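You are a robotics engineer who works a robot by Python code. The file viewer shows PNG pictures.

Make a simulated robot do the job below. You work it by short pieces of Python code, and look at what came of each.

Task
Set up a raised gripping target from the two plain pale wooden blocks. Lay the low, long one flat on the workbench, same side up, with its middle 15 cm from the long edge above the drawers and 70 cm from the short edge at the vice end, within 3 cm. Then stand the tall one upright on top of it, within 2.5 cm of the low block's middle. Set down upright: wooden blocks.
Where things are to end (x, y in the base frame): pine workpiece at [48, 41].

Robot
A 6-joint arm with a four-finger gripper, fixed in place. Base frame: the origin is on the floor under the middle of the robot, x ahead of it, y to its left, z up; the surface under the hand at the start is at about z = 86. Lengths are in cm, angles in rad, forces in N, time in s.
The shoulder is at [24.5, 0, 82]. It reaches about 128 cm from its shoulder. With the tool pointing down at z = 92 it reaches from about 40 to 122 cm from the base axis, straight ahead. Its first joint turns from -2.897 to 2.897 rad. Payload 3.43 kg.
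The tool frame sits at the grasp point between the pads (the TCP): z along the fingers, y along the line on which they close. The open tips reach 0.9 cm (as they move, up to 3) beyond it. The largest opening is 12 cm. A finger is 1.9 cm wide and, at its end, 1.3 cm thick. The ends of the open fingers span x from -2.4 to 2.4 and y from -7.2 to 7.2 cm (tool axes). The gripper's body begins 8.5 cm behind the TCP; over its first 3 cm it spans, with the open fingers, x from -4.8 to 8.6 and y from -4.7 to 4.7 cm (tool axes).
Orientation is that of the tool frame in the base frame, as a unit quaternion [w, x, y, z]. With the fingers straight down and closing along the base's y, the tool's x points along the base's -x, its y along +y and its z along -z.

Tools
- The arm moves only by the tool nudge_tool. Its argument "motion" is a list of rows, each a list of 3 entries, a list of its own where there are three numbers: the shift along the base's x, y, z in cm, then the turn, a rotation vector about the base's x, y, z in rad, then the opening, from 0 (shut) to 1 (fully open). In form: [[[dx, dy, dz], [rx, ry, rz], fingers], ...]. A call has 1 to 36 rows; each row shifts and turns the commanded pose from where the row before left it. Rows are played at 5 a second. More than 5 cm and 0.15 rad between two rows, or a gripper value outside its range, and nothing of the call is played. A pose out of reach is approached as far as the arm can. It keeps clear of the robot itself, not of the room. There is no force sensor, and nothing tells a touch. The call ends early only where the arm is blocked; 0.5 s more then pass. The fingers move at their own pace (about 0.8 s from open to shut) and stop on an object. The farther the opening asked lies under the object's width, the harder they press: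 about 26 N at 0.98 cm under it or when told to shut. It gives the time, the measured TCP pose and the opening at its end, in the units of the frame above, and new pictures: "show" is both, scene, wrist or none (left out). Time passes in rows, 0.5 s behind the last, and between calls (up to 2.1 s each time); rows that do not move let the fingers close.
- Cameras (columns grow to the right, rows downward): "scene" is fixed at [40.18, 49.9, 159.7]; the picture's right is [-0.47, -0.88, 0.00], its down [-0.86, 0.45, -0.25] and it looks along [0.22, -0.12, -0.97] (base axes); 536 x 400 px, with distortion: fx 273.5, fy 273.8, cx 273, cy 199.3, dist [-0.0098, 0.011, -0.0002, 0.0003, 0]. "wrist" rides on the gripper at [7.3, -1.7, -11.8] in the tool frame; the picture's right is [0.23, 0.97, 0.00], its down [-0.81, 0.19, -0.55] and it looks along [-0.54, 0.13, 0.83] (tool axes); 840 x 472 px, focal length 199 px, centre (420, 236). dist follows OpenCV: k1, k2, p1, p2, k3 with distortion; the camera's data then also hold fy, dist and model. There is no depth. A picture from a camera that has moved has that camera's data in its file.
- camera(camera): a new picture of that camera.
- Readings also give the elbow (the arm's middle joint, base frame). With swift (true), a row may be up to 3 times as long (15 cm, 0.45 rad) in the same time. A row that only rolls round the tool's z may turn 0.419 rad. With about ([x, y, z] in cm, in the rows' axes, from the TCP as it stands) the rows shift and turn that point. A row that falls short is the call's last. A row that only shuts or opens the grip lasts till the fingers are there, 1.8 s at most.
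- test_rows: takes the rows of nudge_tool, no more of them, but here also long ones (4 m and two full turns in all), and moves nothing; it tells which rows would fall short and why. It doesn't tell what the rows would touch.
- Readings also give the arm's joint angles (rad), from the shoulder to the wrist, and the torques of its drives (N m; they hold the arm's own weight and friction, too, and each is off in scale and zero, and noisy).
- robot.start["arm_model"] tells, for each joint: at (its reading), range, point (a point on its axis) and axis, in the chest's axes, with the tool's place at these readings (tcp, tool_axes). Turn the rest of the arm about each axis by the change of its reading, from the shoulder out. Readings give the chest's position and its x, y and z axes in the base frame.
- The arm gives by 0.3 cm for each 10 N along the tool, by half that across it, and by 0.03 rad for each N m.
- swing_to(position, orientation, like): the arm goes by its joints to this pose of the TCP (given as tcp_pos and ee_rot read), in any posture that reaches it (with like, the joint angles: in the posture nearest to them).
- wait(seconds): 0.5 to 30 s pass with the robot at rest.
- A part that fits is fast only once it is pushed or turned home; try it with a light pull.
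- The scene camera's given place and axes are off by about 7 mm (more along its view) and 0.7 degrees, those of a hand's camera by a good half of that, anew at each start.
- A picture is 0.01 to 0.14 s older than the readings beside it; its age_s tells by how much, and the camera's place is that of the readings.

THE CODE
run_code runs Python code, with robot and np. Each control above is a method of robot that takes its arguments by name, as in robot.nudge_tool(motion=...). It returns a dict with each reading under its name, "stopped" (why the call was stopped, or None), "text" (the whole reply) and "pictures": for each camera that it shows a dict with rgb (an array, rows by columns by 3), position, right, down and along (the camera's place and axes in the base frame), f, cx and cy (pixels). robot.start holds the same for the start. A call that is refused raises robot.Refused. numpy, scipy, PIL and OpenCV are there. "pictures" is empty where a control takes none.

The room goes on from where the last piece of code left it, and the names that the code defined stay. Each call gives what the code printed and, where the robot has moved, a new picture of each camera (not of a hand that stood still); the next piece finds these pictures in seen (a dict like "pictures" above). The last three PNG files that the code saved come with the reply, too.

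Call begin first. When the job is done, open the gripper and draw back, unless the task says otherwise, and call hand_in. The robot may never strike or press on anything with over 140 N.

Request:
begin()

```text
The code runs in /workdir/runs/start0.
clock: 0.0
tcp_pos: [37.86, 28.01, 114.74]
ee_rot: [-0.001, -0.001, 1.0, 0.002]
width: 11.95
joint angles: [-1.178, -0.461, 0.0, 1.274, -0.009, 1.564, 1.178]
joint torques: [-0.11, -1.3, -2.65, -20.27, -0.07, 0.03, -0.08]
elbow: [16.03, -20.37, 126.66]
chest position: [25.58, 0.07, 81.81]
chest axes: [[0.9999, 0.0, -0.0132], [0.0, 1.0, 0.0], [0.0132, 0.0, 0.9999]]
at 0 s; pictures: scene, wrist
```

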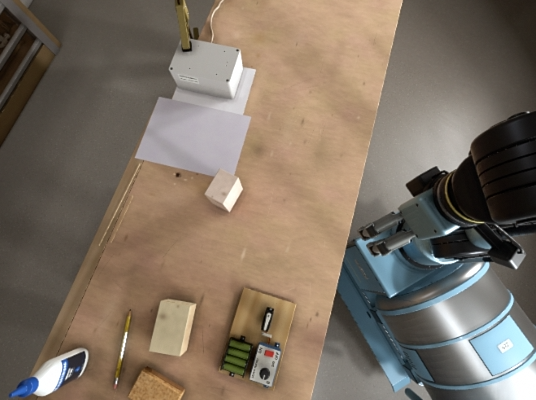

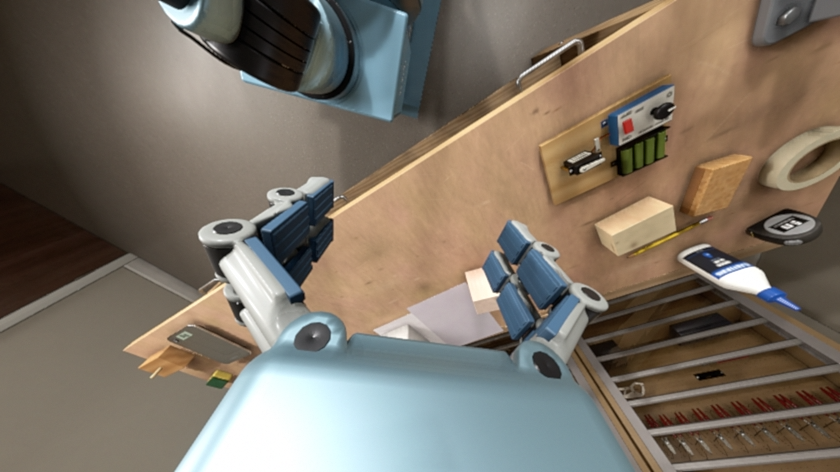

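```python
import json
for k,v in robot.start.items():
    if k=='pictures':
        for c,p in v.items():
            print(c,{kk:(vv if kk!='rgb' else vv.shape) for kk,vv in p.items()})
    else: print(k,v)
from PIL import Image
import cv2
P=robot.start['pictures']
Image.fromarray(P['scene']['rgb']).resize((1608,1200),Image.LANCZOS).save('s.png')
Image.fromarray(P['wrist']['rgb']).resize((1680,944),Image.LANCZOS).save('w.png')
```

```text
stopped None
text clock: 0.0
tcp_pos: [37.86, 28.01, 114.74]
ee_rot: [-0.001, -0.001, 1.0, 0.002]
width: 11.95
joint angles: [-1.178, -0.461, 0.0, 1.274, -0.009, 1.564, 1.178]
joint torques: [-0.11, -1.3, -2.65, -20.27, -0.07, 0.03, -0.08]
elbow: [16.03, -20.37, 126.66]
chest position: [25.58, 0.07, 81.81]
chest axes: [[0.9999, 0.0, -0.0132], [0.0, 1.0, 0.0], [0.0132, 0.0, 0.9999]]
clock 0.0
tcp_pos [37.86, 28.01, 114.74]
ee_rot [-0.001, -0.001, 1.0, 0.002]
width 11.95
joint angles [-1.178, -0.461, 0.0, 1.274, -0.009, 1.564, 1.178]
joint torques [-0.11, -1.3, -2.65, -20.27, -0.07, 0.03, -0.08]
elbow [16.03, -20.37, 126.66]
chest position [25.58, 0.07, 81.81]
chest axes [[0.9999, 0.0, -0.0132], [0.0, 1.0, 0.0], [0.0132, 0.0, 0.9999]]
scene {'position': array([ 40.18,  49.9 , 159.7 ]), 'right': array([-0.4661, -0.8847,  0.    ]), 'down': array([-0.8566,  0.4513, -0.2502]), 'along': array([ 0.2213, -0.1166, -0.9682]), 'f': 273.5, 'cx': 273.0, 'cy': 199.3, 'fy': 273.8, 'dist': array([-0.0098,  0.011 , -0.0002,  0.0003,  0.    ]), 'model': 'radial', 'age_s': 0.111, 'rgb': (400, 536, 3)}
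wrist {'position': array([ 30.46,  26.25, 126.49]), 'right': array([-0.2311,  0.9729,  0.0028]), 'down': array([0.8112, 0.1912, 0.5527]), 'along': array([ 0.5372,  0.1299, -0.8334]), 'f': 198.9, 'cx': 420.0, 'cy': 236.0, 'age_s': 0.092, 'rgb': (472, 840, 3)}
arm_model {'at': [-1.17897, -0.46007, 0.0, 1.27461, -0.0096, 1.56347, 1.17862], 'range': [[-2.86234, 2.86234], [-0.90757, 1.46608], [0.0, 0.0], [0.48869, 2.9147], [-2.86234, 2.86234], [-2.00713, 2.00713], [-3.00197, 3.00197]], 'point': [[-0.87, 0.0, -15.66], [-1.09, 0.0, 0.34], [-3.8, -6.13, 13.7], [-10.12, -20.44, 44.86], [5.84, 18.61, 57.97], [9.66, 27.85, 58.03], [9.82, 27.87, 51.53]], 'axis': [[0.0132, 0.0, -0.9999], [0.0, 0.0, 0.0], [0.0, 0.0, 0.0], [0.0, 0.0, 0.0], [0.3819, 0.9242, 0.0051], [-0.924, 0.3819, -0.0217], [0.0248, 0.0031, -0.9997]], 'slides': [False, False, False, False, False, False, False], 'tcp': [10.26, 27.93, 33.73], 'tool_axes': [[-0.9997, -0.0004, -0.0248], [-0.0005, 1.0, 0.0031], [0.0248, 0.0031, -0.9997]]}
at 0 s; pictures: s.png, w.png
```

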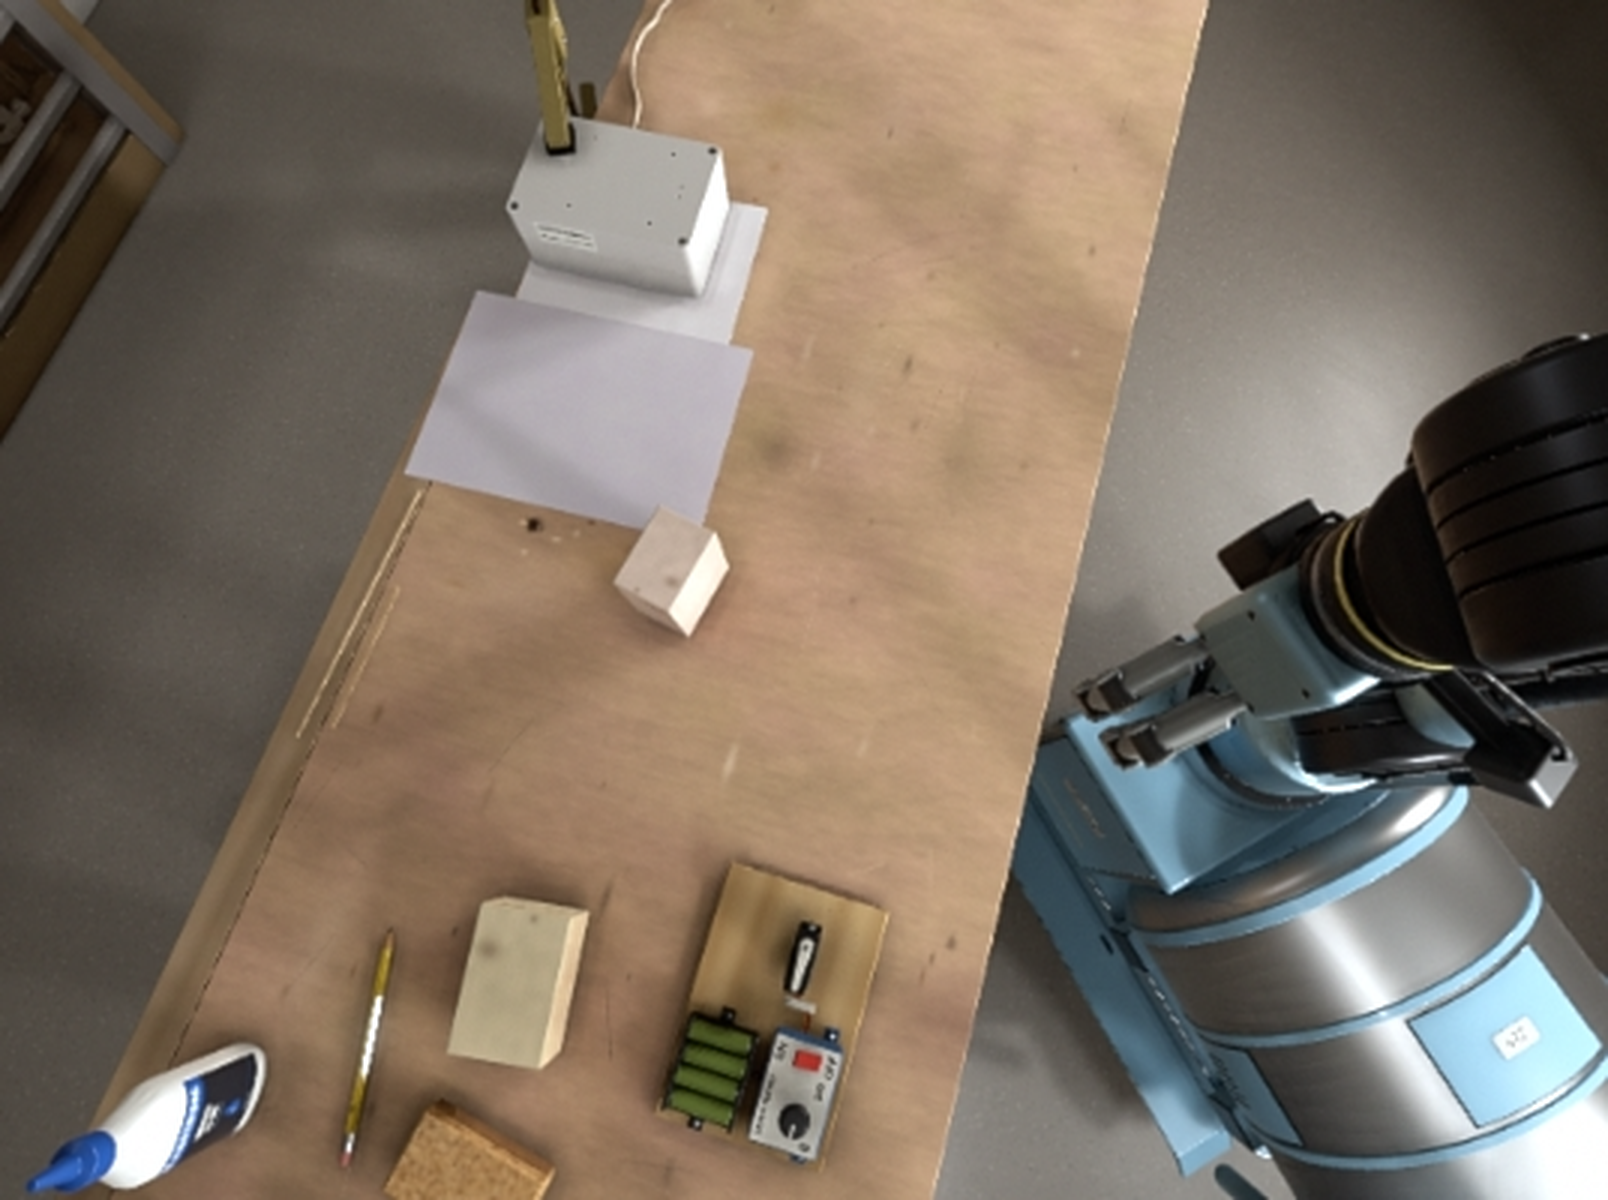

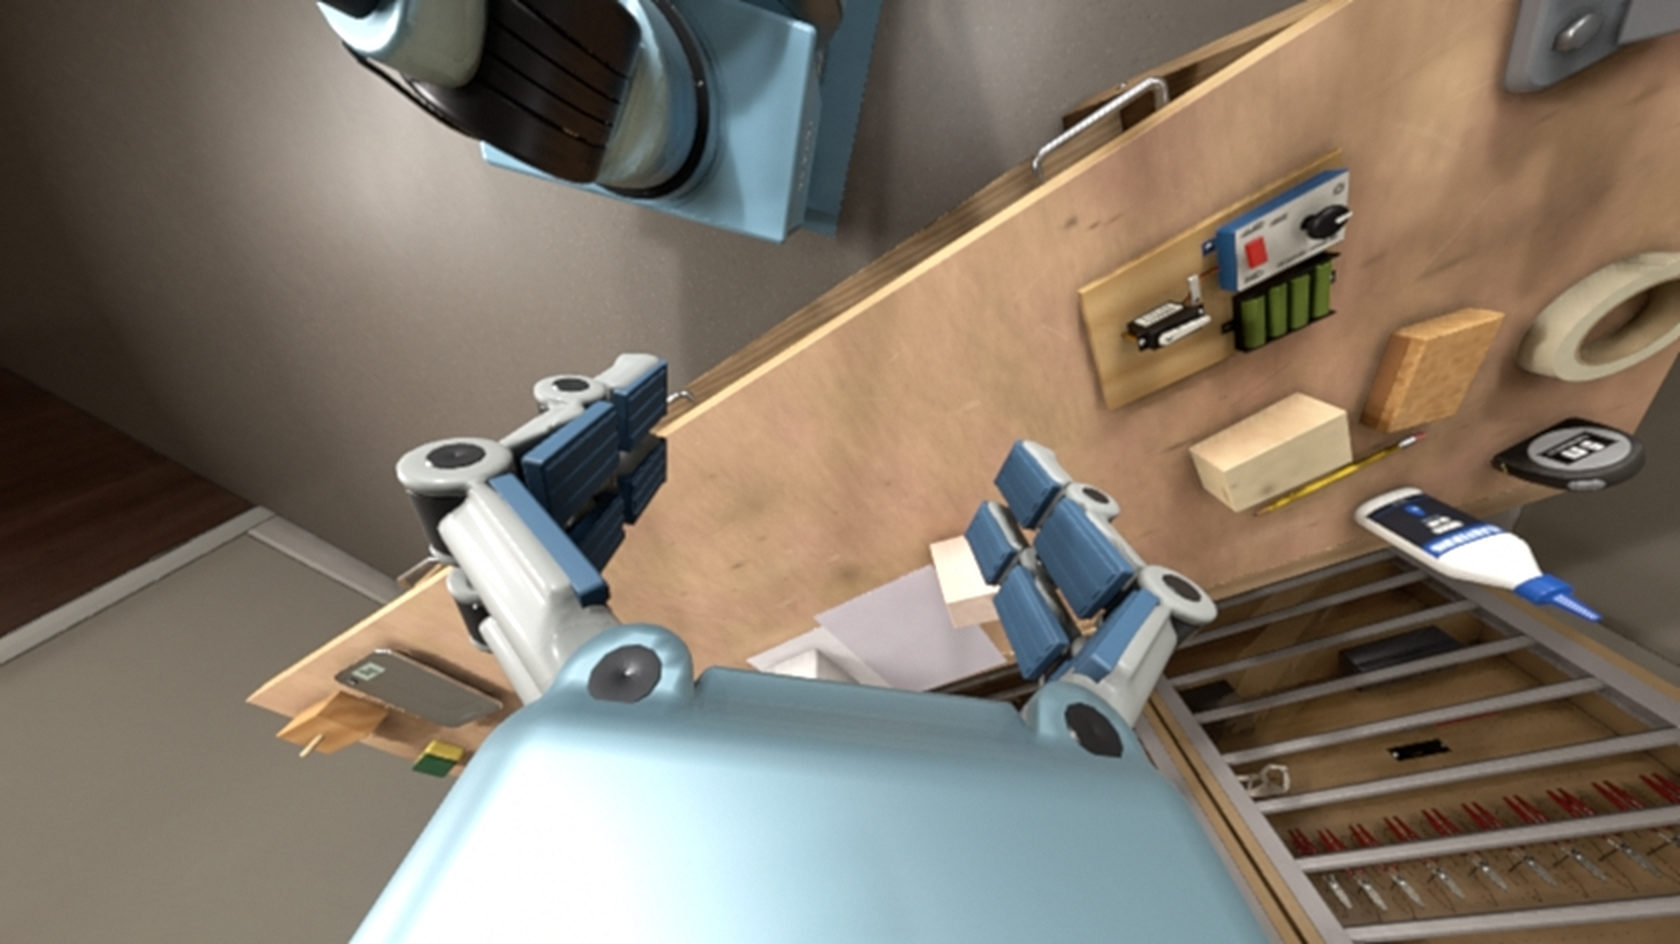

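```python
from scipy.spatial.transform import Rotation as Rot
from scipy.optimize import least_squares
def ray(p,u,v):
    f=p['f']; fy=p.get('fy',f)
    x=(u-p['cx'])/f; y=(v-p['cy'])/fy
    if 'dist' in p:
        K=np.array([[f,0,p['cx']],[0,fy,p['cy']],[0,0,1]])
        x,y=cv2.undistortPoints(np.array([[[u,v]]],float),K,np.array(p['dist']))[0,0]
    d=np.array(p['along'])+x*np.array(p['right'])+y*np.array(p['down'])
    return np.array(p['position']),d/np.linalg.norm(d)
def bp(p,u,v,z):
    o,d=ray(p,u,v); return o+d*(z-o[2])/d[2]
def proj(p,X):
    X=np.atleast_2d(np.array(X,float))-np.array(p['position'])
    c=np.stack([X@p['right'],X@p['down'],X@p['along']],1)
    f=p['f']; fy=p.get('fy',f)
    K=np.array([[f,0,p['cx']],[0,fy,p['cy']],[0,0,1]])
    return cv2.projectPoints(c,np.zeros(3),np.zeros(3),K,np.array(p.get('dist',np.zeros(5))))[0][:,0]
def tri(obs):
    A=np.zeros((3,3));b=np.zeros(3)
    for p,u,v in obs:
        o,d=ray(p,u,v); M=np.eye(3)-np.outer(d,d); A+=M; b+=M@o
    X=np.linalg.solve(A,b)
    return X,[np.round(proj(p,X)[0]-[u,v],1) for p,u,v in obs]
def crop(p,x0,y0,x1,y1,s,name):
    im=Image.fromarray(p['rgb']).crop((x0,y0,x1,y1)).resize(((x1-x0)*s,(y1-y0)*s),Image.BICUBIC); im.save(name)
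np.set_printoptions(precision=2,suppress=True)
S0=P['scene'];W0=P['wrist']
def s3(u,v): return ((u+.5)/3-.5,(v+.5)/3-.5)
def w2(u,v): return ((u+.5)/2-.5,(v+.5)/2-.5)
for u,v in [(1208,0),(1100,480),(1035,770),(935,1198)]: print('edge',bp(S0,*s3(u,v),86))
for u,v in [(1352,0),(1040,195),(665,432),(248,700)]: print('edgeW',bp(W0,*w2(u,v),86))
print('low top')
for u,v in [(483,900),(571,913),(541,1068),(447,1053)]: print(bp(S0,*s3(u,v),90))
print('low bot',bp(S0,*s3(589,910),86),bp(S0,*s3(560,1052),86))
print('tall top')
for u,v in [(660,506),(715,532),(668,611),(613,583)]: print(bp(S0,*s3(u,v),94))
print('tall bot',bp(S0,*s3(729,566),86),bp(S0,*s3(689,637),86))
print(tri([(S0,*s3(736,863)),(W0,*w2(1110,408))]))
print(tri([(S0,*s3(889,912)),(W0,*w2(1080,290))]))
print(tri([(S0,*s3(752,350)),(W0,*w2(816,620))]))
print(tri([(S0,*s3(689,637)),(W0,*w2(985,530))]))
print(tri([(S0,*s3(729,566)),(W0,*w2(930,543))]))
print(tri([(S0,*s3(571,913)),(W0,*w2(1222,470))]))
print(tri([(S0,*s3(483,900)),(W0,*w2(1236,511))]))
print(tri([(S0,*s3(447,1053)),(W0,*w2(1352,458))]))
print(tri([(S0,*s3(541,1068)),(W0,*w2(1345,410))]))
print(proj(S0,[48,41,86])*3,proj(W0,[48,41,86])*2)
```

```text
edge [ 98.87 -31.16  86.  ]
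edge [54.9  11.62 86.  ]
edge [34.44 31.52 86.  ]
edge [10.06 55.61 86.  ]
edgeW [10.75 57.68 86.  ]
edgeW [25.65 42.36 86.  ]
edgeW [55.75 11.76 86.  ]
edgeW [134.92 -67.69  86.  ]
low top
[46.65 77.09 90.  ]
[42.46 71.22 90.  ]
[33.26 77.72 90.  ]
[37.59 83.71 90.  ]
low bot [42.1 71.  86. ] [33.23 77.49 86.  ]
tall top
[68.78 50.25 94.  ]
[64.49 47.12 94.  ]
[60.13 53.55 94.  ]
[64.43 56.59 94.  ]
tall bot [63.82 47.09 86.  ] [59.44 53.33 86.  ]
(array([40.25, 57.81, 88.41]), [array([-0.2, -2.3]), array([ 2.4, -2. ])])
(array([30.92, 48.52, 88.28]), [array([-0.5, -2. ]), array([ 2.2, -2.5])])
(array([82.15, 35.12, 88.09]), [array([ 0.6, -1.1]), array([ 1.1, -0.6])])
(array([59.47, 52.93, 87.58]), [array([ 0.4, -2. ]), array([ 1.7, -1.2])])
(array([63.71, 46.88, 87.25]), [array([ 0.4, -1.3]), array([ 1.1, -0.8])])
(array([42.87, 70.45, 91.93]), [array([-0.1, -2.2]), array([ 2.5, -1.6])])
(array([47.04, 76.09, 91.97]), [array([ 0. , -2.8]), array([ 3. , -1.7])])
(array([38.36, 82.58, 91.86]), [array([-0.2, -3.6]), array([ 4.4, -2.4])])
(array([34.17, 76.7 , 92.04]), [array([-0.4, -3.5]), array([ 4.7, -2.8])])
[[865.81 683.48]] [[929.86 424.97]]
at 0 s; pictures: none, as the robot has not moved
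```

```python
cur={'pos':np.array(robot.start['tcp_pos']),'q':robot.start['ee_rot']}
def R_of(q): return Rot.from_quat([q[1],q[2],q[3],q[0]])
R0=Rot.from_matrix(np.diag([-1,1,-1.]))
def Ryaw(deg): return Rot.from_euler('z',deg,degrees=True)*R0
grip=1.0
def upd(r):
    cur['pos']=np.array(r['tcp_pos']);cur['q']=r['ee_rot'];cur['r']=r
def rows_to(pos,R,g,step=3.5,rstep=0.1):
    d=np.array(pos,float)-cur['pos']
    rv=(R*R_of(cur['q']).inv()).as_rotvec() if R is not None else np.zeros(3)
    n=max(1,int(np.ceil(max(np.linalg.norm(d)/step,np.linalg.norm(rv)/rstep))))
    return [[list(map(float,d/n)),list(map(float,rv/n)),float(g)] for _ in range(n)]
def go(pos,R=None,g=None,step=3.5,rstep=0.1,show='both',hold=1):
    global grip
    if g is not None: grip=g
    rows=rows_to(pos,R,grip,step,rstep)+[[[0,0,0],[0,0,0],float(grip)]]*hold
    while rows:
        part,rows=rows[:36],rows[36:]
        r=robot.nudge_tool(motion=part,show=show if not rows else 'none'); upd(r)
        if r['stopped']: print('STOPPED',r['stopped']);break
    e=(R_of(r['ee_rot'])*R0.inv()).as_euler('xyz',degrees=True)
    print('pos',r['tcp_pos'],'eul',e,'w',r['width'],'q',r['joint angles'],'tau',r['joint torques'])
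    return r
def big(p,name,s=2): Image.fromarray(p['rgb']).resize((p['rgb'].shape[1]*s,p['rgb'].shape[0]*s),Image.LANCZOS).save(name)
print(robot.test_rows(motion=rows_to([42,52,113],Ryaw(-36),1))['text'])
r=go([42,52,113],Ryaw(-36))
V={}
V['a']=r['pictures']
big(V['a']['wrist'],'w.png')
```

```text
every row is in reach
pos [41.95, 51.9, 113.14] eul [ -0.18  -0.18 -36.  ] w 11.95 q [-1.281, 0.01, 0.0, 1.431, -0.014, 1.573, 1.911] tau [0.32, -19.59, -2.14, -21.47, 0.0, 0.01, -0.16]
at 3 s; pictures: scene, wrist, w.png
```

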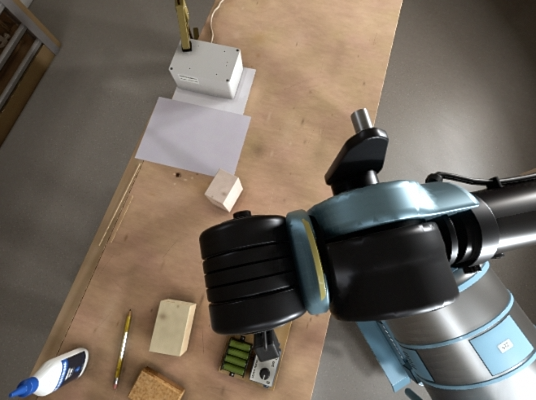

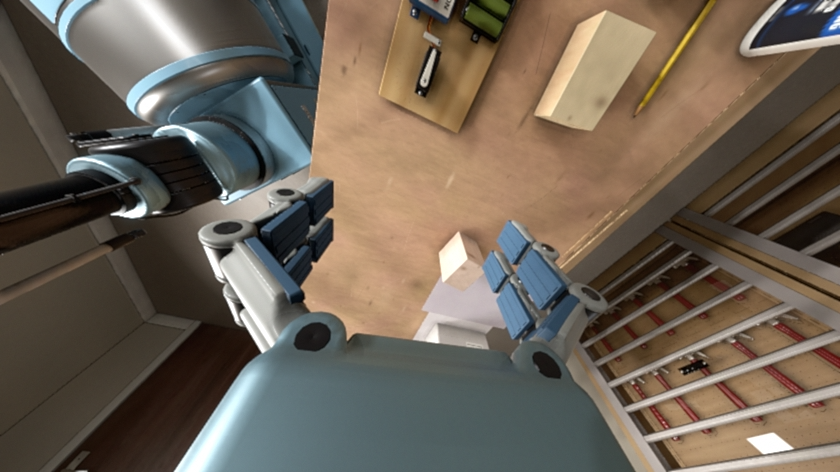

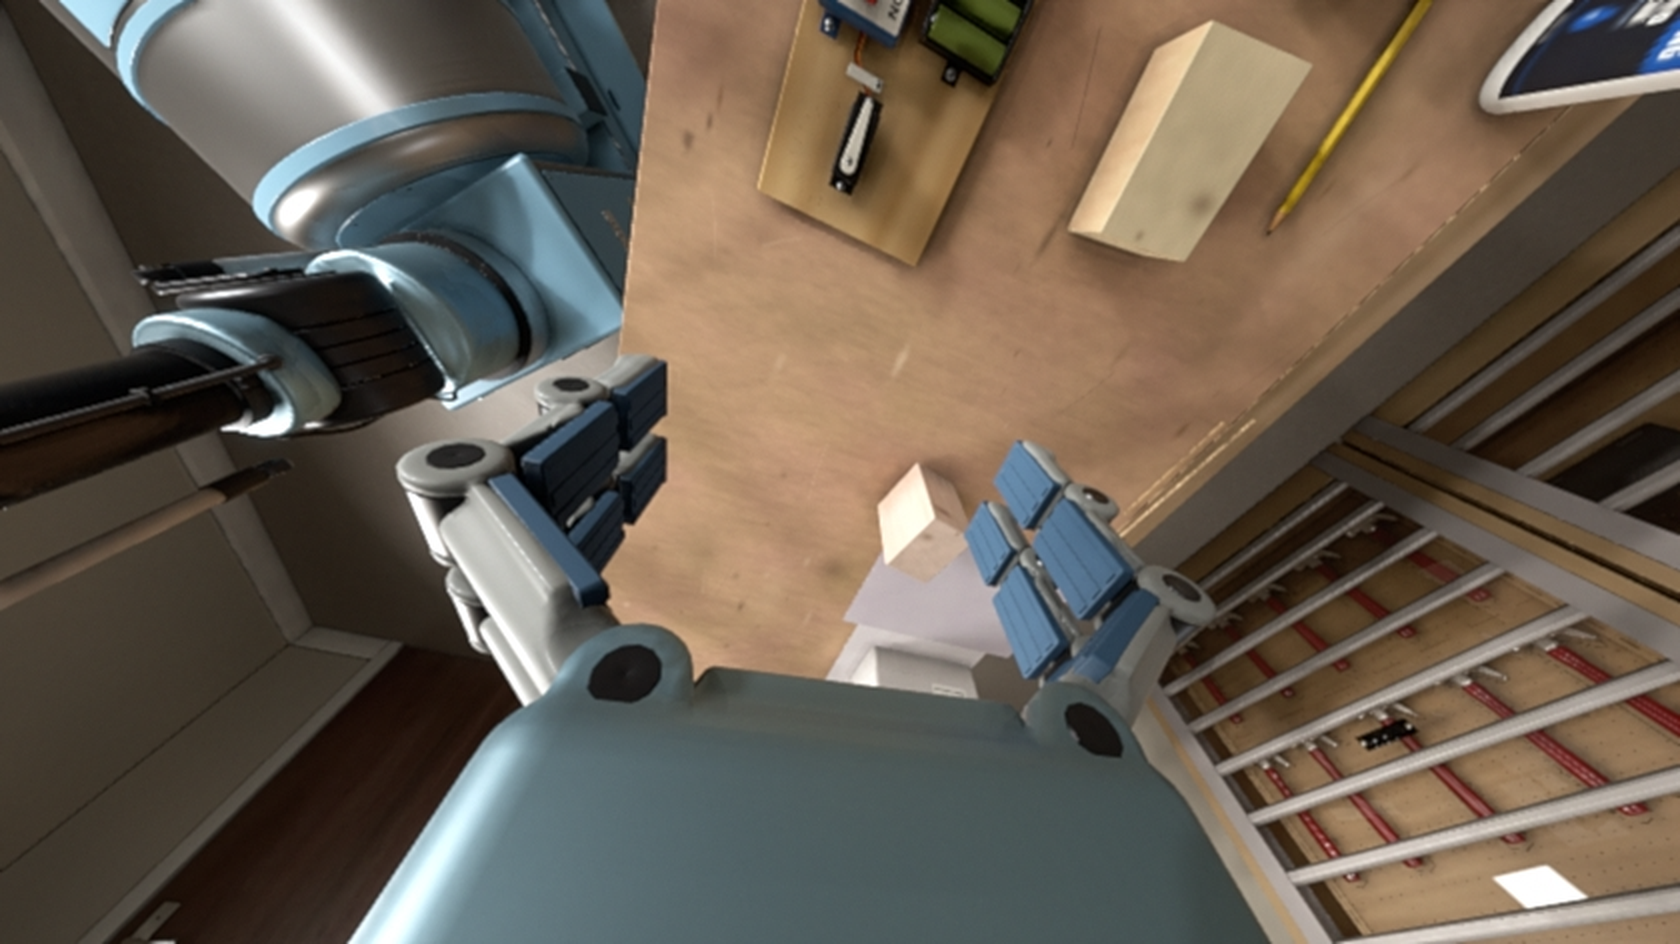

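```python
r=go([60,50,107],Ryaw(-50)); V['b']=r['pictures']; big(V['b']['wrist'],'wb.png')
r=go([40,76,107],Ryaw(-36)); V['c']=r['pictures']; big(V['c']['wrist'],'wc.png')
```

```text
pos [59.98, 50.04, 107.14] eul [ -0.15   0.31 -50.05] w 11.95 q [-0.976, 0.126, 0.0, 1.555, -0.005, 1.566, 1.848] tau [-0.49, -24.45, -2.32, -21.67, -0.09, -0.11, -0.05]
pos [39.83, 76.01, 106.77] eul [  0.29  -0.15 -36.  ] w 11.95 q [-1.395, 0.485, 0.0, 1.445, -0.017, 1.564, 2.023] tau [-0.12, -36.64, -2.78, -21.2, -0.08, 0.0, -0.15]
at 7 s; pictures: scene, wrist, wb.png, wc.png
```

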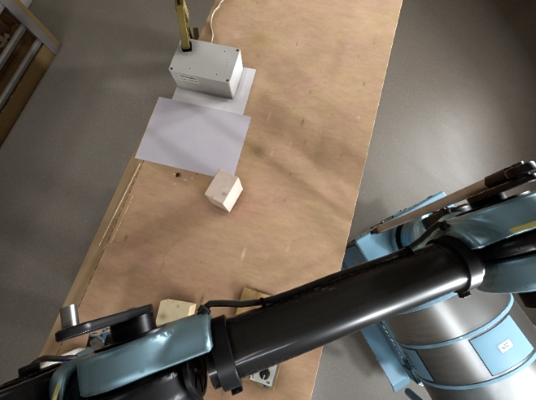

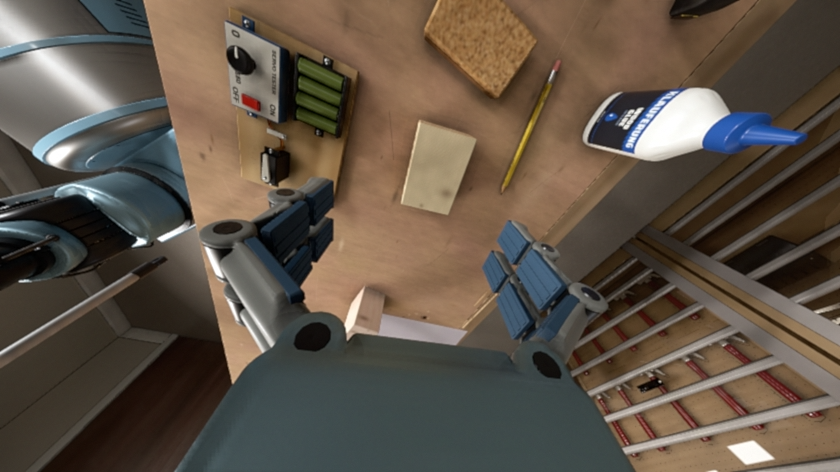

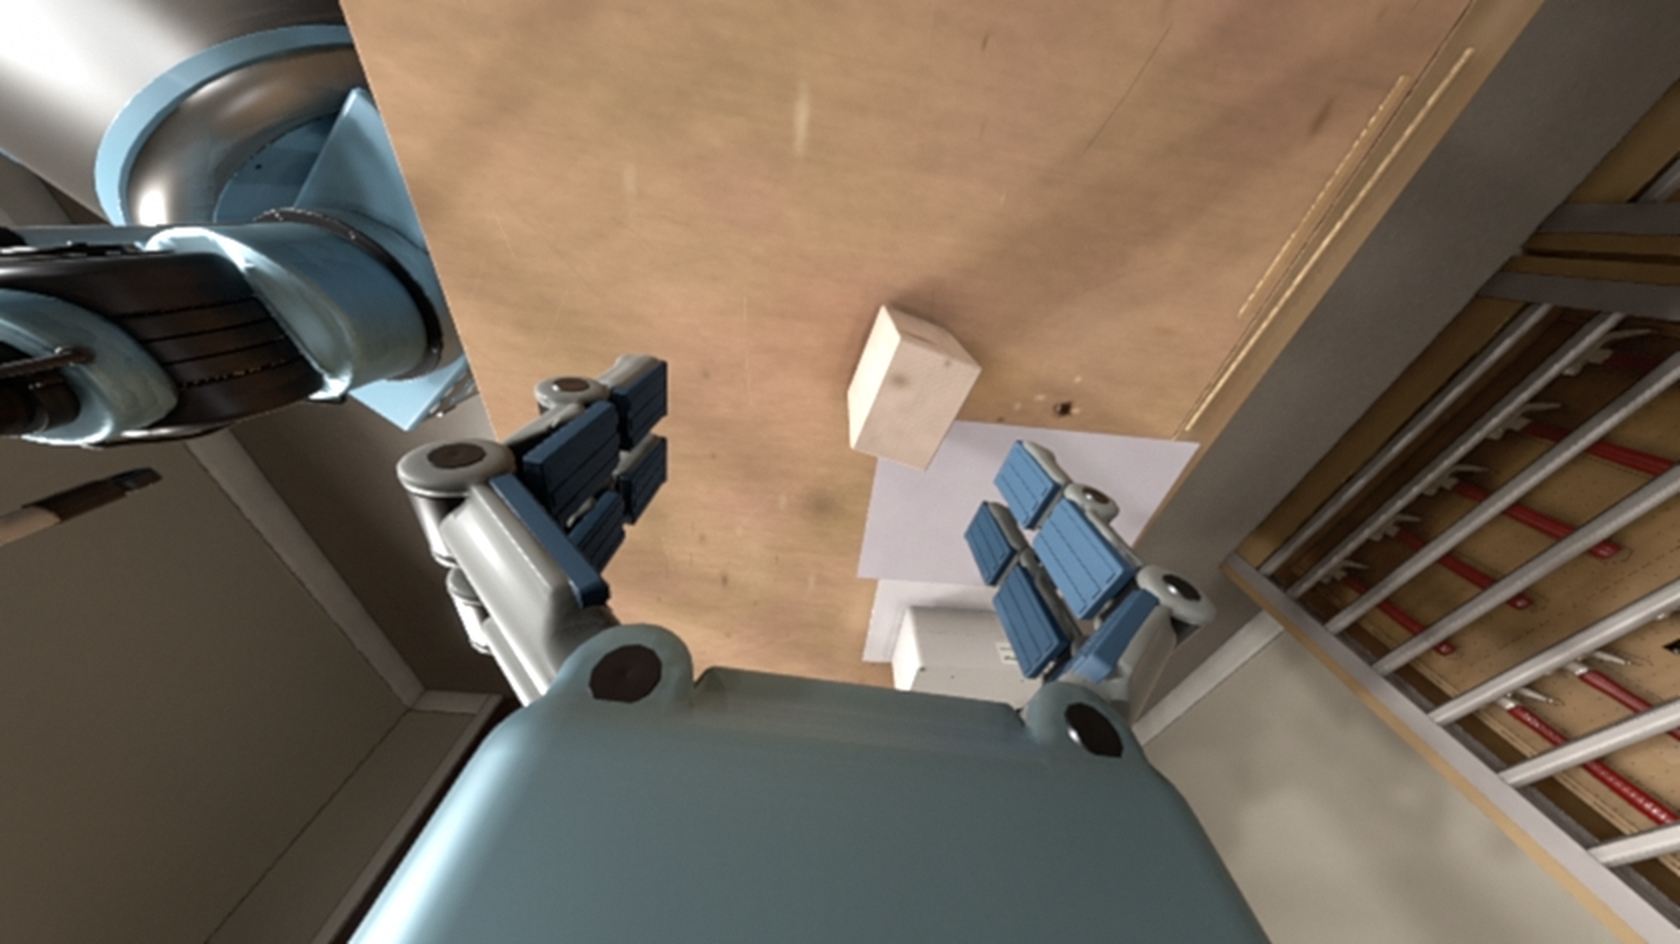

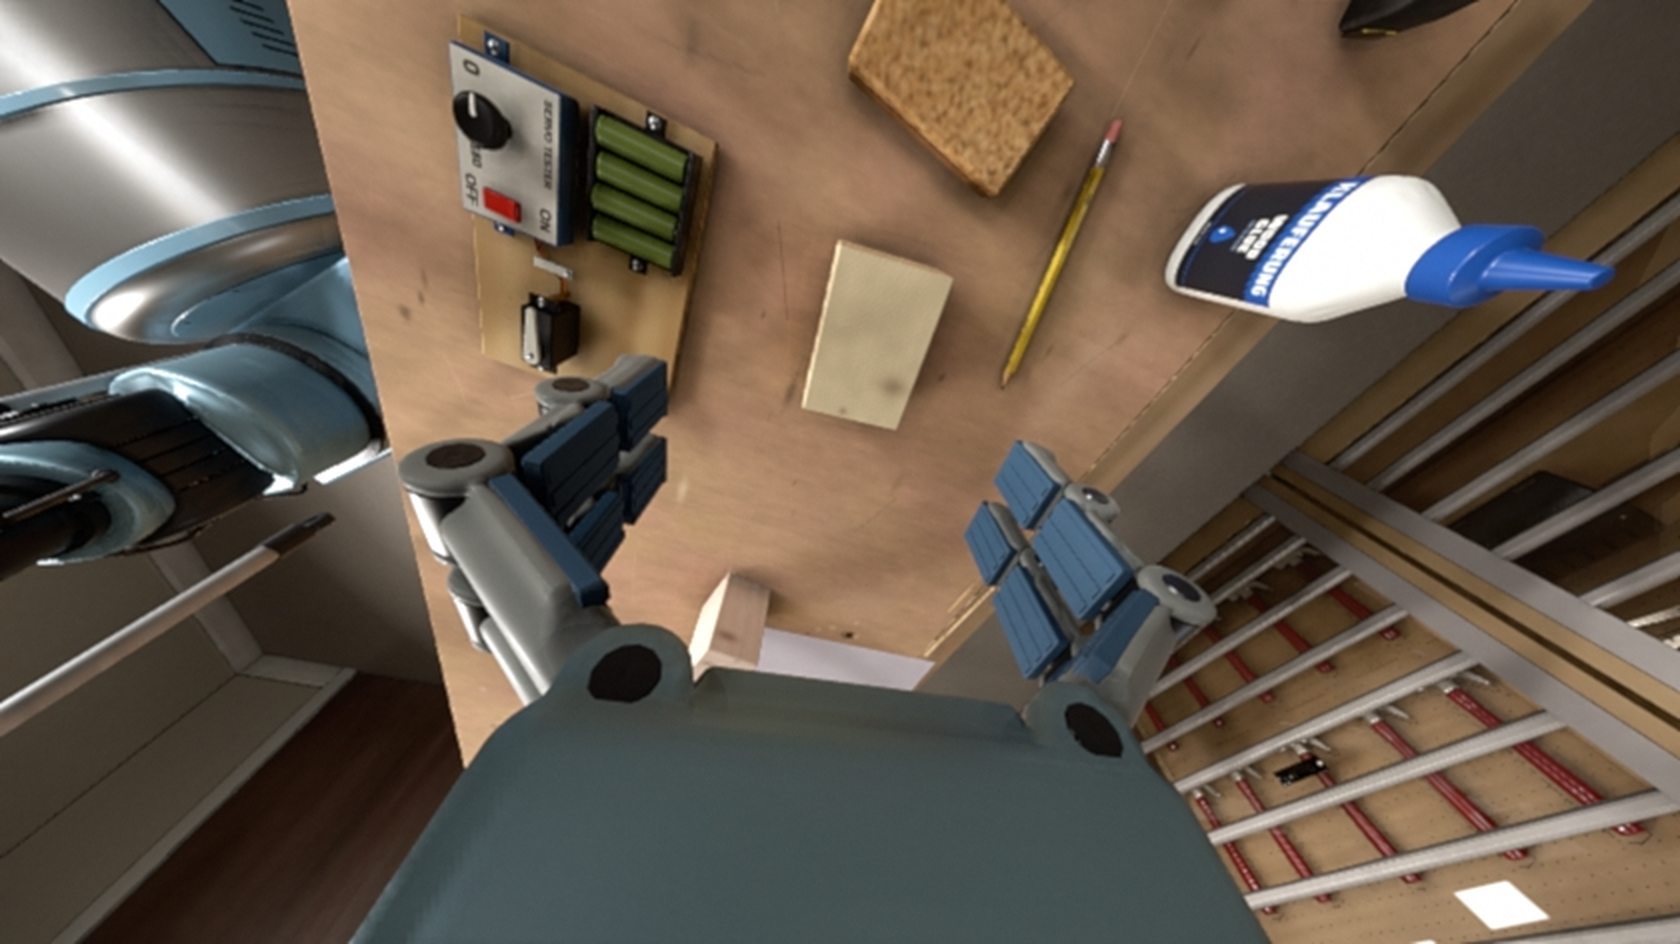

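```python
Wa,Wb,Wc=V['a']['wrist'],V['b']['wrist'],V['c']['wrist']
print('low')
L=[tri([(Wa,*w2(1213,21)),(Wc,*w2(843,241)),(W0,*w2(1345,410))]),
tri([(Wa,*w2(1312,66)),(Wc,*w2(952,277)),(W0,*w2(1352,458))]),
tri([(Wa,*w2(1184,262)),(Wc,*w2(896,430)),(W0,*w2(1236,511))]),
tri([(Wa,*w2(1101,241)),(Wc,*w2(806,408)),(W0,*w2(1222,470))]),
tri([(Wa,*w2(1069,230)),(W0,*w2(1189,447))]),
tri([(Wa,*w2(1155,49)),(W0,*w2(1297,393))])]
for l in L: print(l)
print('tall')
T=[tri([(Wa,*w2(936,514)),(Wb,*w2(902,338))]),
tri([(Wa,*w2(886,563)),(Wb,*w2(852,448))]),
tri([(Wa,*w2(927,581)),(Wb,*w2(926,470))]),
tri([(Wa,*w2(918,463)),(Wb,*w2(885,305)),(Wc,*w2(730,573))]),
tri([(Wa,*w2(878,507)),(Wb,*w2(847,397)),(W0,*w2(930,543))])]
for l in T: print(l)
print('table pts')
print(tri([(Wa,*w2(1270,234)),(Wc,*w2(1002,388)),(W0,*w2(1257,514))]))
print(tri([(Wa,*w2(845,620)),(Wb,*w2(858,576)),(W0,*w2(816,620))]))
print(tri([(Wb,*w2(1064,408)),(Wc,*w2(849,635))]))
print(tri([(Wb,*w2(801,118)),(Wc,*w2(682,490)),(Wa,*w2(901,359))]))
```

```text
low
(array([34.77, 78.37, 90.66]), [array([-0. ,  0.4]), array([0.6, 1.9]), array([ 1.1, -1.1])])
(array([39.15, 83.96, 90.78]), [array([-0.3, -0. ]), array([0.4, 1.3]), array([ 0.6, -0.6])])
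(array([47.96, 77.33, 90.85]), [array([-0. ,  0.7]), array([0.2, 0.5]), array([ 0.3, -0.7])])
(array([43.76, 71.66, 90.77]), [array([-0.2, -1.8]), array([0.7, 1.4]), array([-0.2,  0. ])])
(array([43.58, 71.66, 85.92]), [array([0. , 0.8]), array([ 0.3, -0.4])])
(array([34.9 , 77.7 , 86.49]), [array([-0.5,  2.5]), array([ 1.2, -0.9])])
tall
(array([60.99, 53.7 , 94.93]), [array([-0.2,  0.1]), array([ 0.3, -0.2])])
(array([65.  , 47.18, 95.4 ]), [array([-0.1,  0.1]), array([ 0.1, -0.1])])
(array([69.75, 50.26, 95.03]), [array([-0.3,  0.2]), array([ 0.4, -0.3])])
(array([60.58, 53.54, 86.35]), [array([0.3, 0.4]), array([-0.8, -0.2]), array([ 0.2, -0.3])])
(array([64.8 , 47.06, 86.4 ]), [array([-0.1,  0.5]), array([ 0.2, -1.1]), array([-0.3,  0. ])])
table pts
(array([50.  , 86.6 , 86.52]), [array([0.1, 0. ]), array([0.1, 0.4]), array([ 0.1, -0.3])])
(array([83.3 , 35.1 , 86.99]), [array([0. , 1.1]), array([0.2, 0.5]), array([ 0.4, -1.4])])
(array([77.27, 61.62, 86.23]), [array([0.2, 0.1]), array([-0.1, -0.1])])
(array([48.46, 55.38, 86.22]), [array([-0.6, -0.7]), array([ 0.2, -0.4]), array([0. , 0.8])])
at 7 s; pictures: none, as the robot has not moved
```

```python
r=go([41.4,77.8,96],Ryaw(-37),step=2.5,hold=2); V['d']=r['pictures']; Wd=V['d']['wrist']
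def overlay(p,pts,name,s=2):
    im=np.array(Image.fromarray(p['rgb']).resize((p['rgb'].shape[1]*s,p['rgb'].shape[0]*s),Image.LANCZOS))
    for u,v in proj(p,pts):
        cv2.drawMarker(im,(int(round((u+.5)*s-.5)),int(round((v+.5)*s-.5))),(255,0,0),cv2.MARKER_CROSS,12,1)
    Image.fromarray(im).save(name)
overlay(Wd,[l[0] for l in L[:4]],'w.png')
```

```text
pos [41.37, 77.61, 96.04] eul [ -0.25   0.04 -36.98] w 11.95 q [-1.377, 0.531, 0.0, 1.66, -0.012, 1.571, 2.025] tau [-0.94, -38.1, -2.38, -20.7, -0.14, -0.08, -0.13]
at 9 s; pictures: scene, wrist, w.png
```

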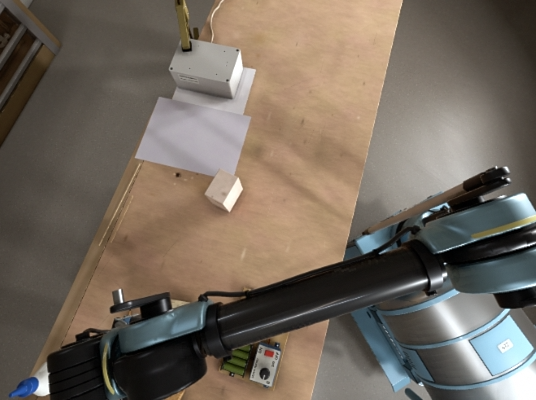

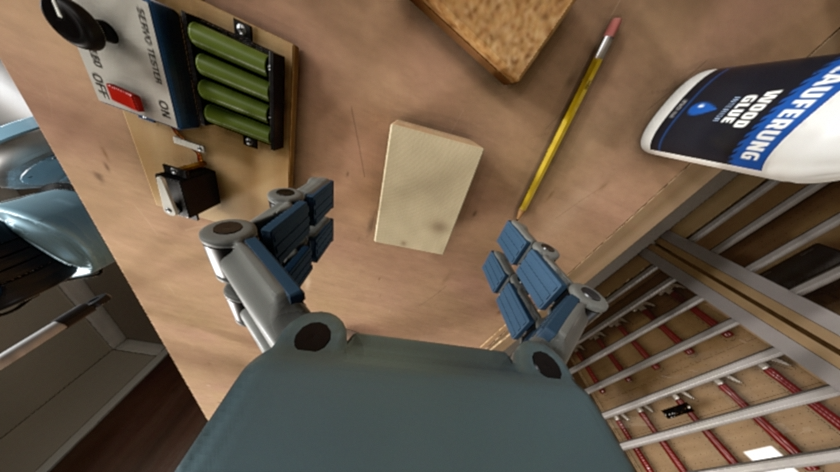

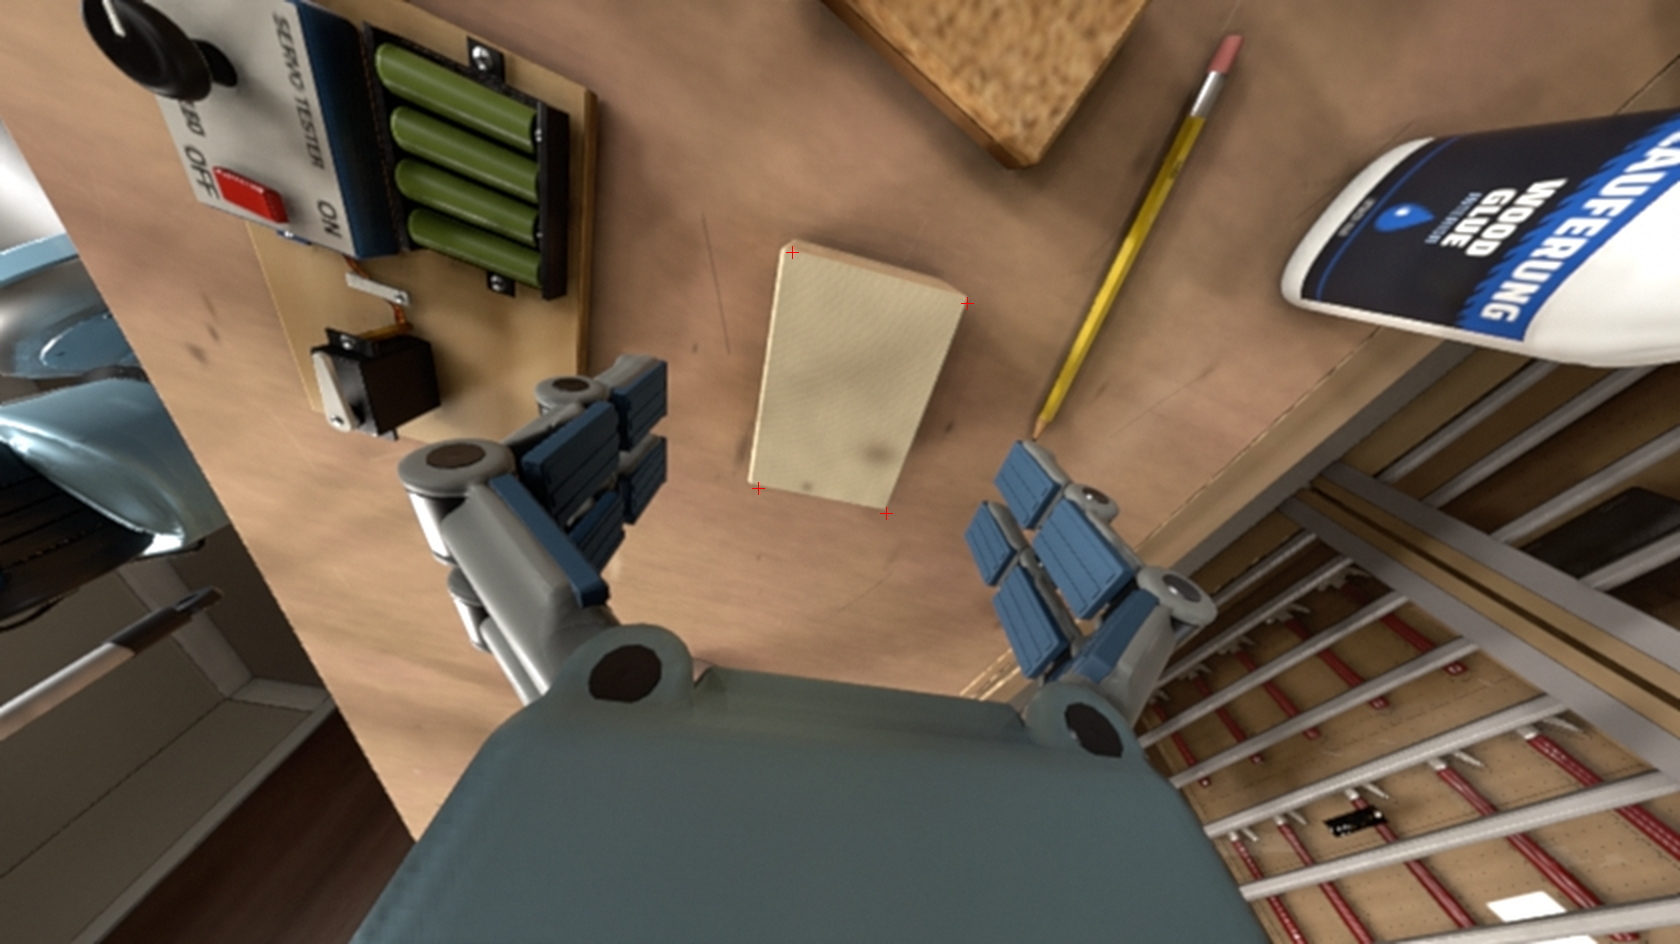

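```python
r=go([41.25,77.75,89.6],Ryaw(-37),step=1.5,hold=2); big(r['pictures']['wrist'],'w.png')
```

```text
pos [41.3, 77.82, 89.63] eul [  0.43   0.15 -36.98] w 11.95 q [-1.377, 0.552, 0.0, 1.798, -0.014, 1.562, 2.023] tau [-1.35, -38.57, -2.59, -20.6, -0.1, -0.16, -0.04]
at 10 s; pictures: scene, wrist, w.png
```

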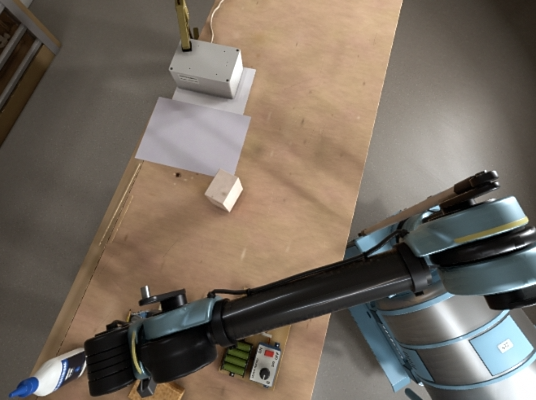

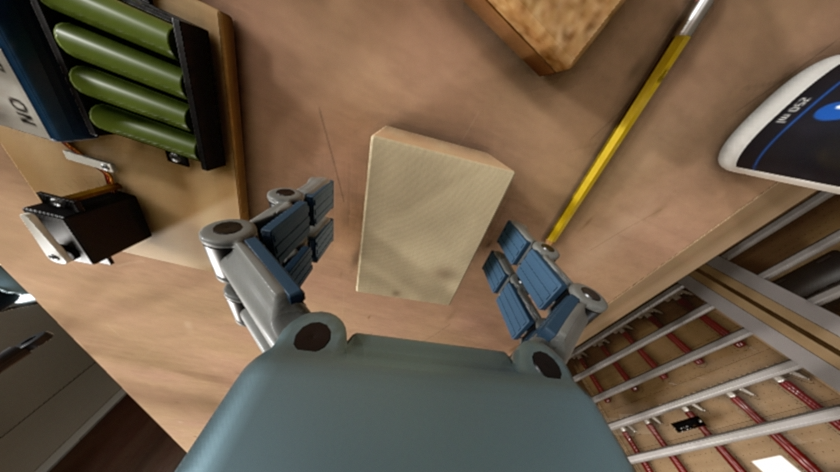

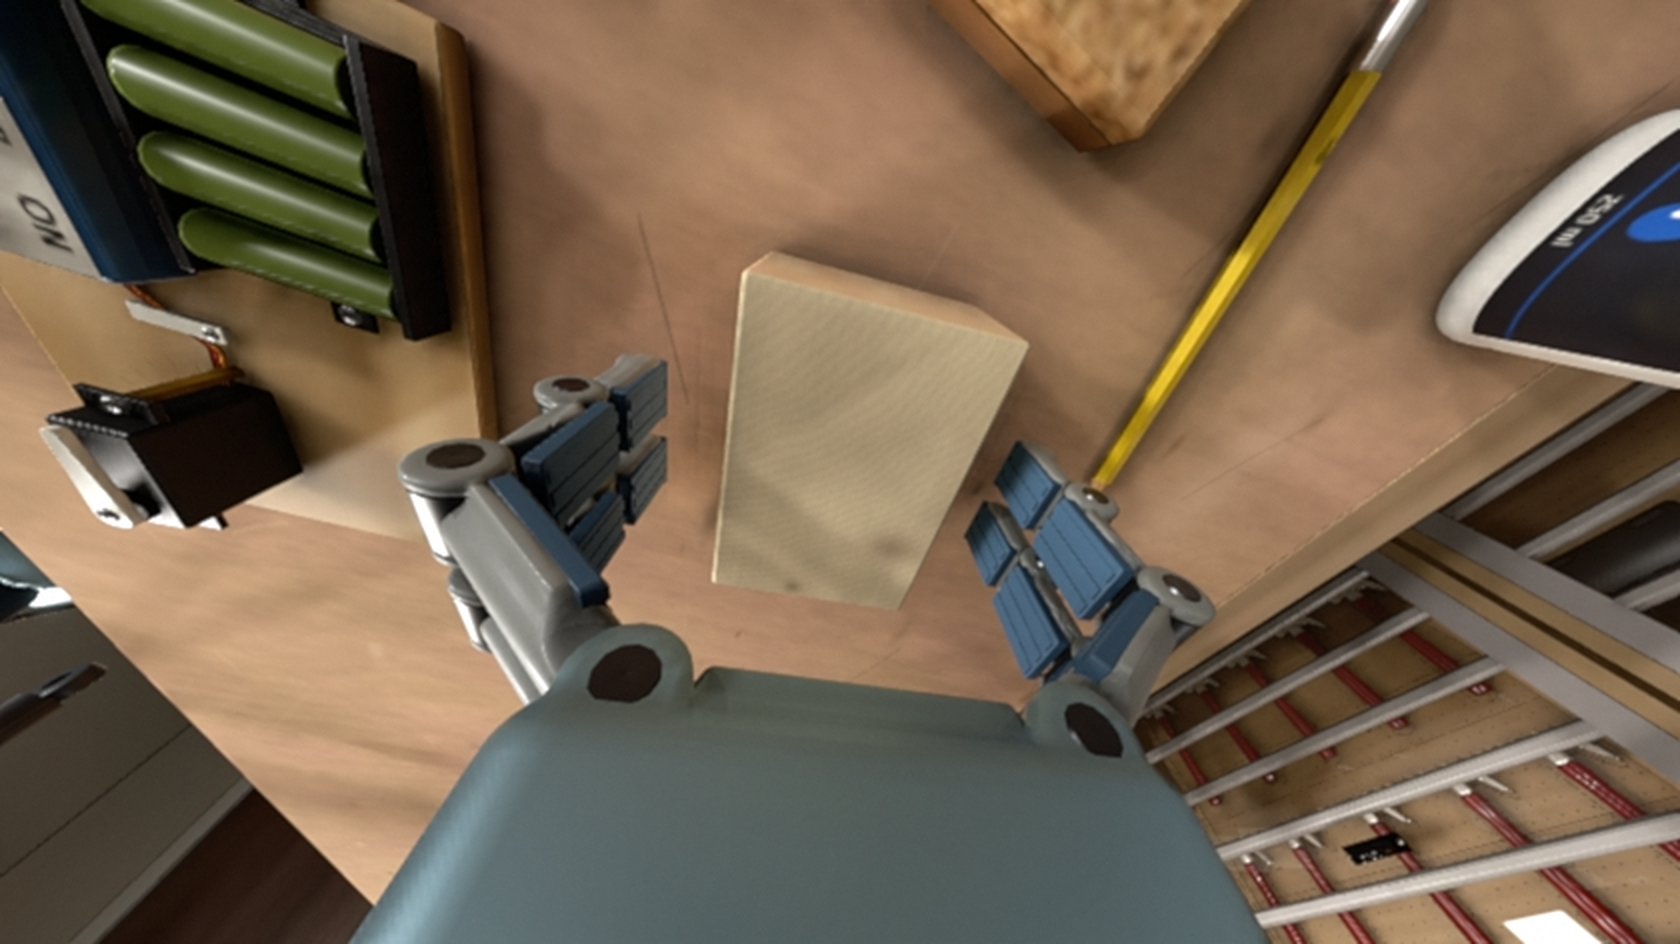

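```python
def setgrip(gs,show='both'):
    global grip
    r=robot.nudge_tool(motion=[[[0,0,0],[0,0,0],float(g)] for g in gs],show=show); upd(r); grip=gs[-1]
    print('pos',r['tcp_pos'],r['ee_rot'],'w',r['width'],'tau',r['joint torques'],r['stopped']); return r
r=setgrip([0.85,0.72,0.62,0.55,0.47,0.47]); big(r['pictures']['wrist'],'w.png'); V['g1']=r['pictures']
```

```text
pos [41.27, 77.87, 89.61] [0.001, 0.317, 0.948, 0.004] w 7.51 tau [-1.42, -38.5, -2.46, -20.44, -0.26, 0.33, -0.06] None
at 13 s; pictures: scene, wrist, w.png
```

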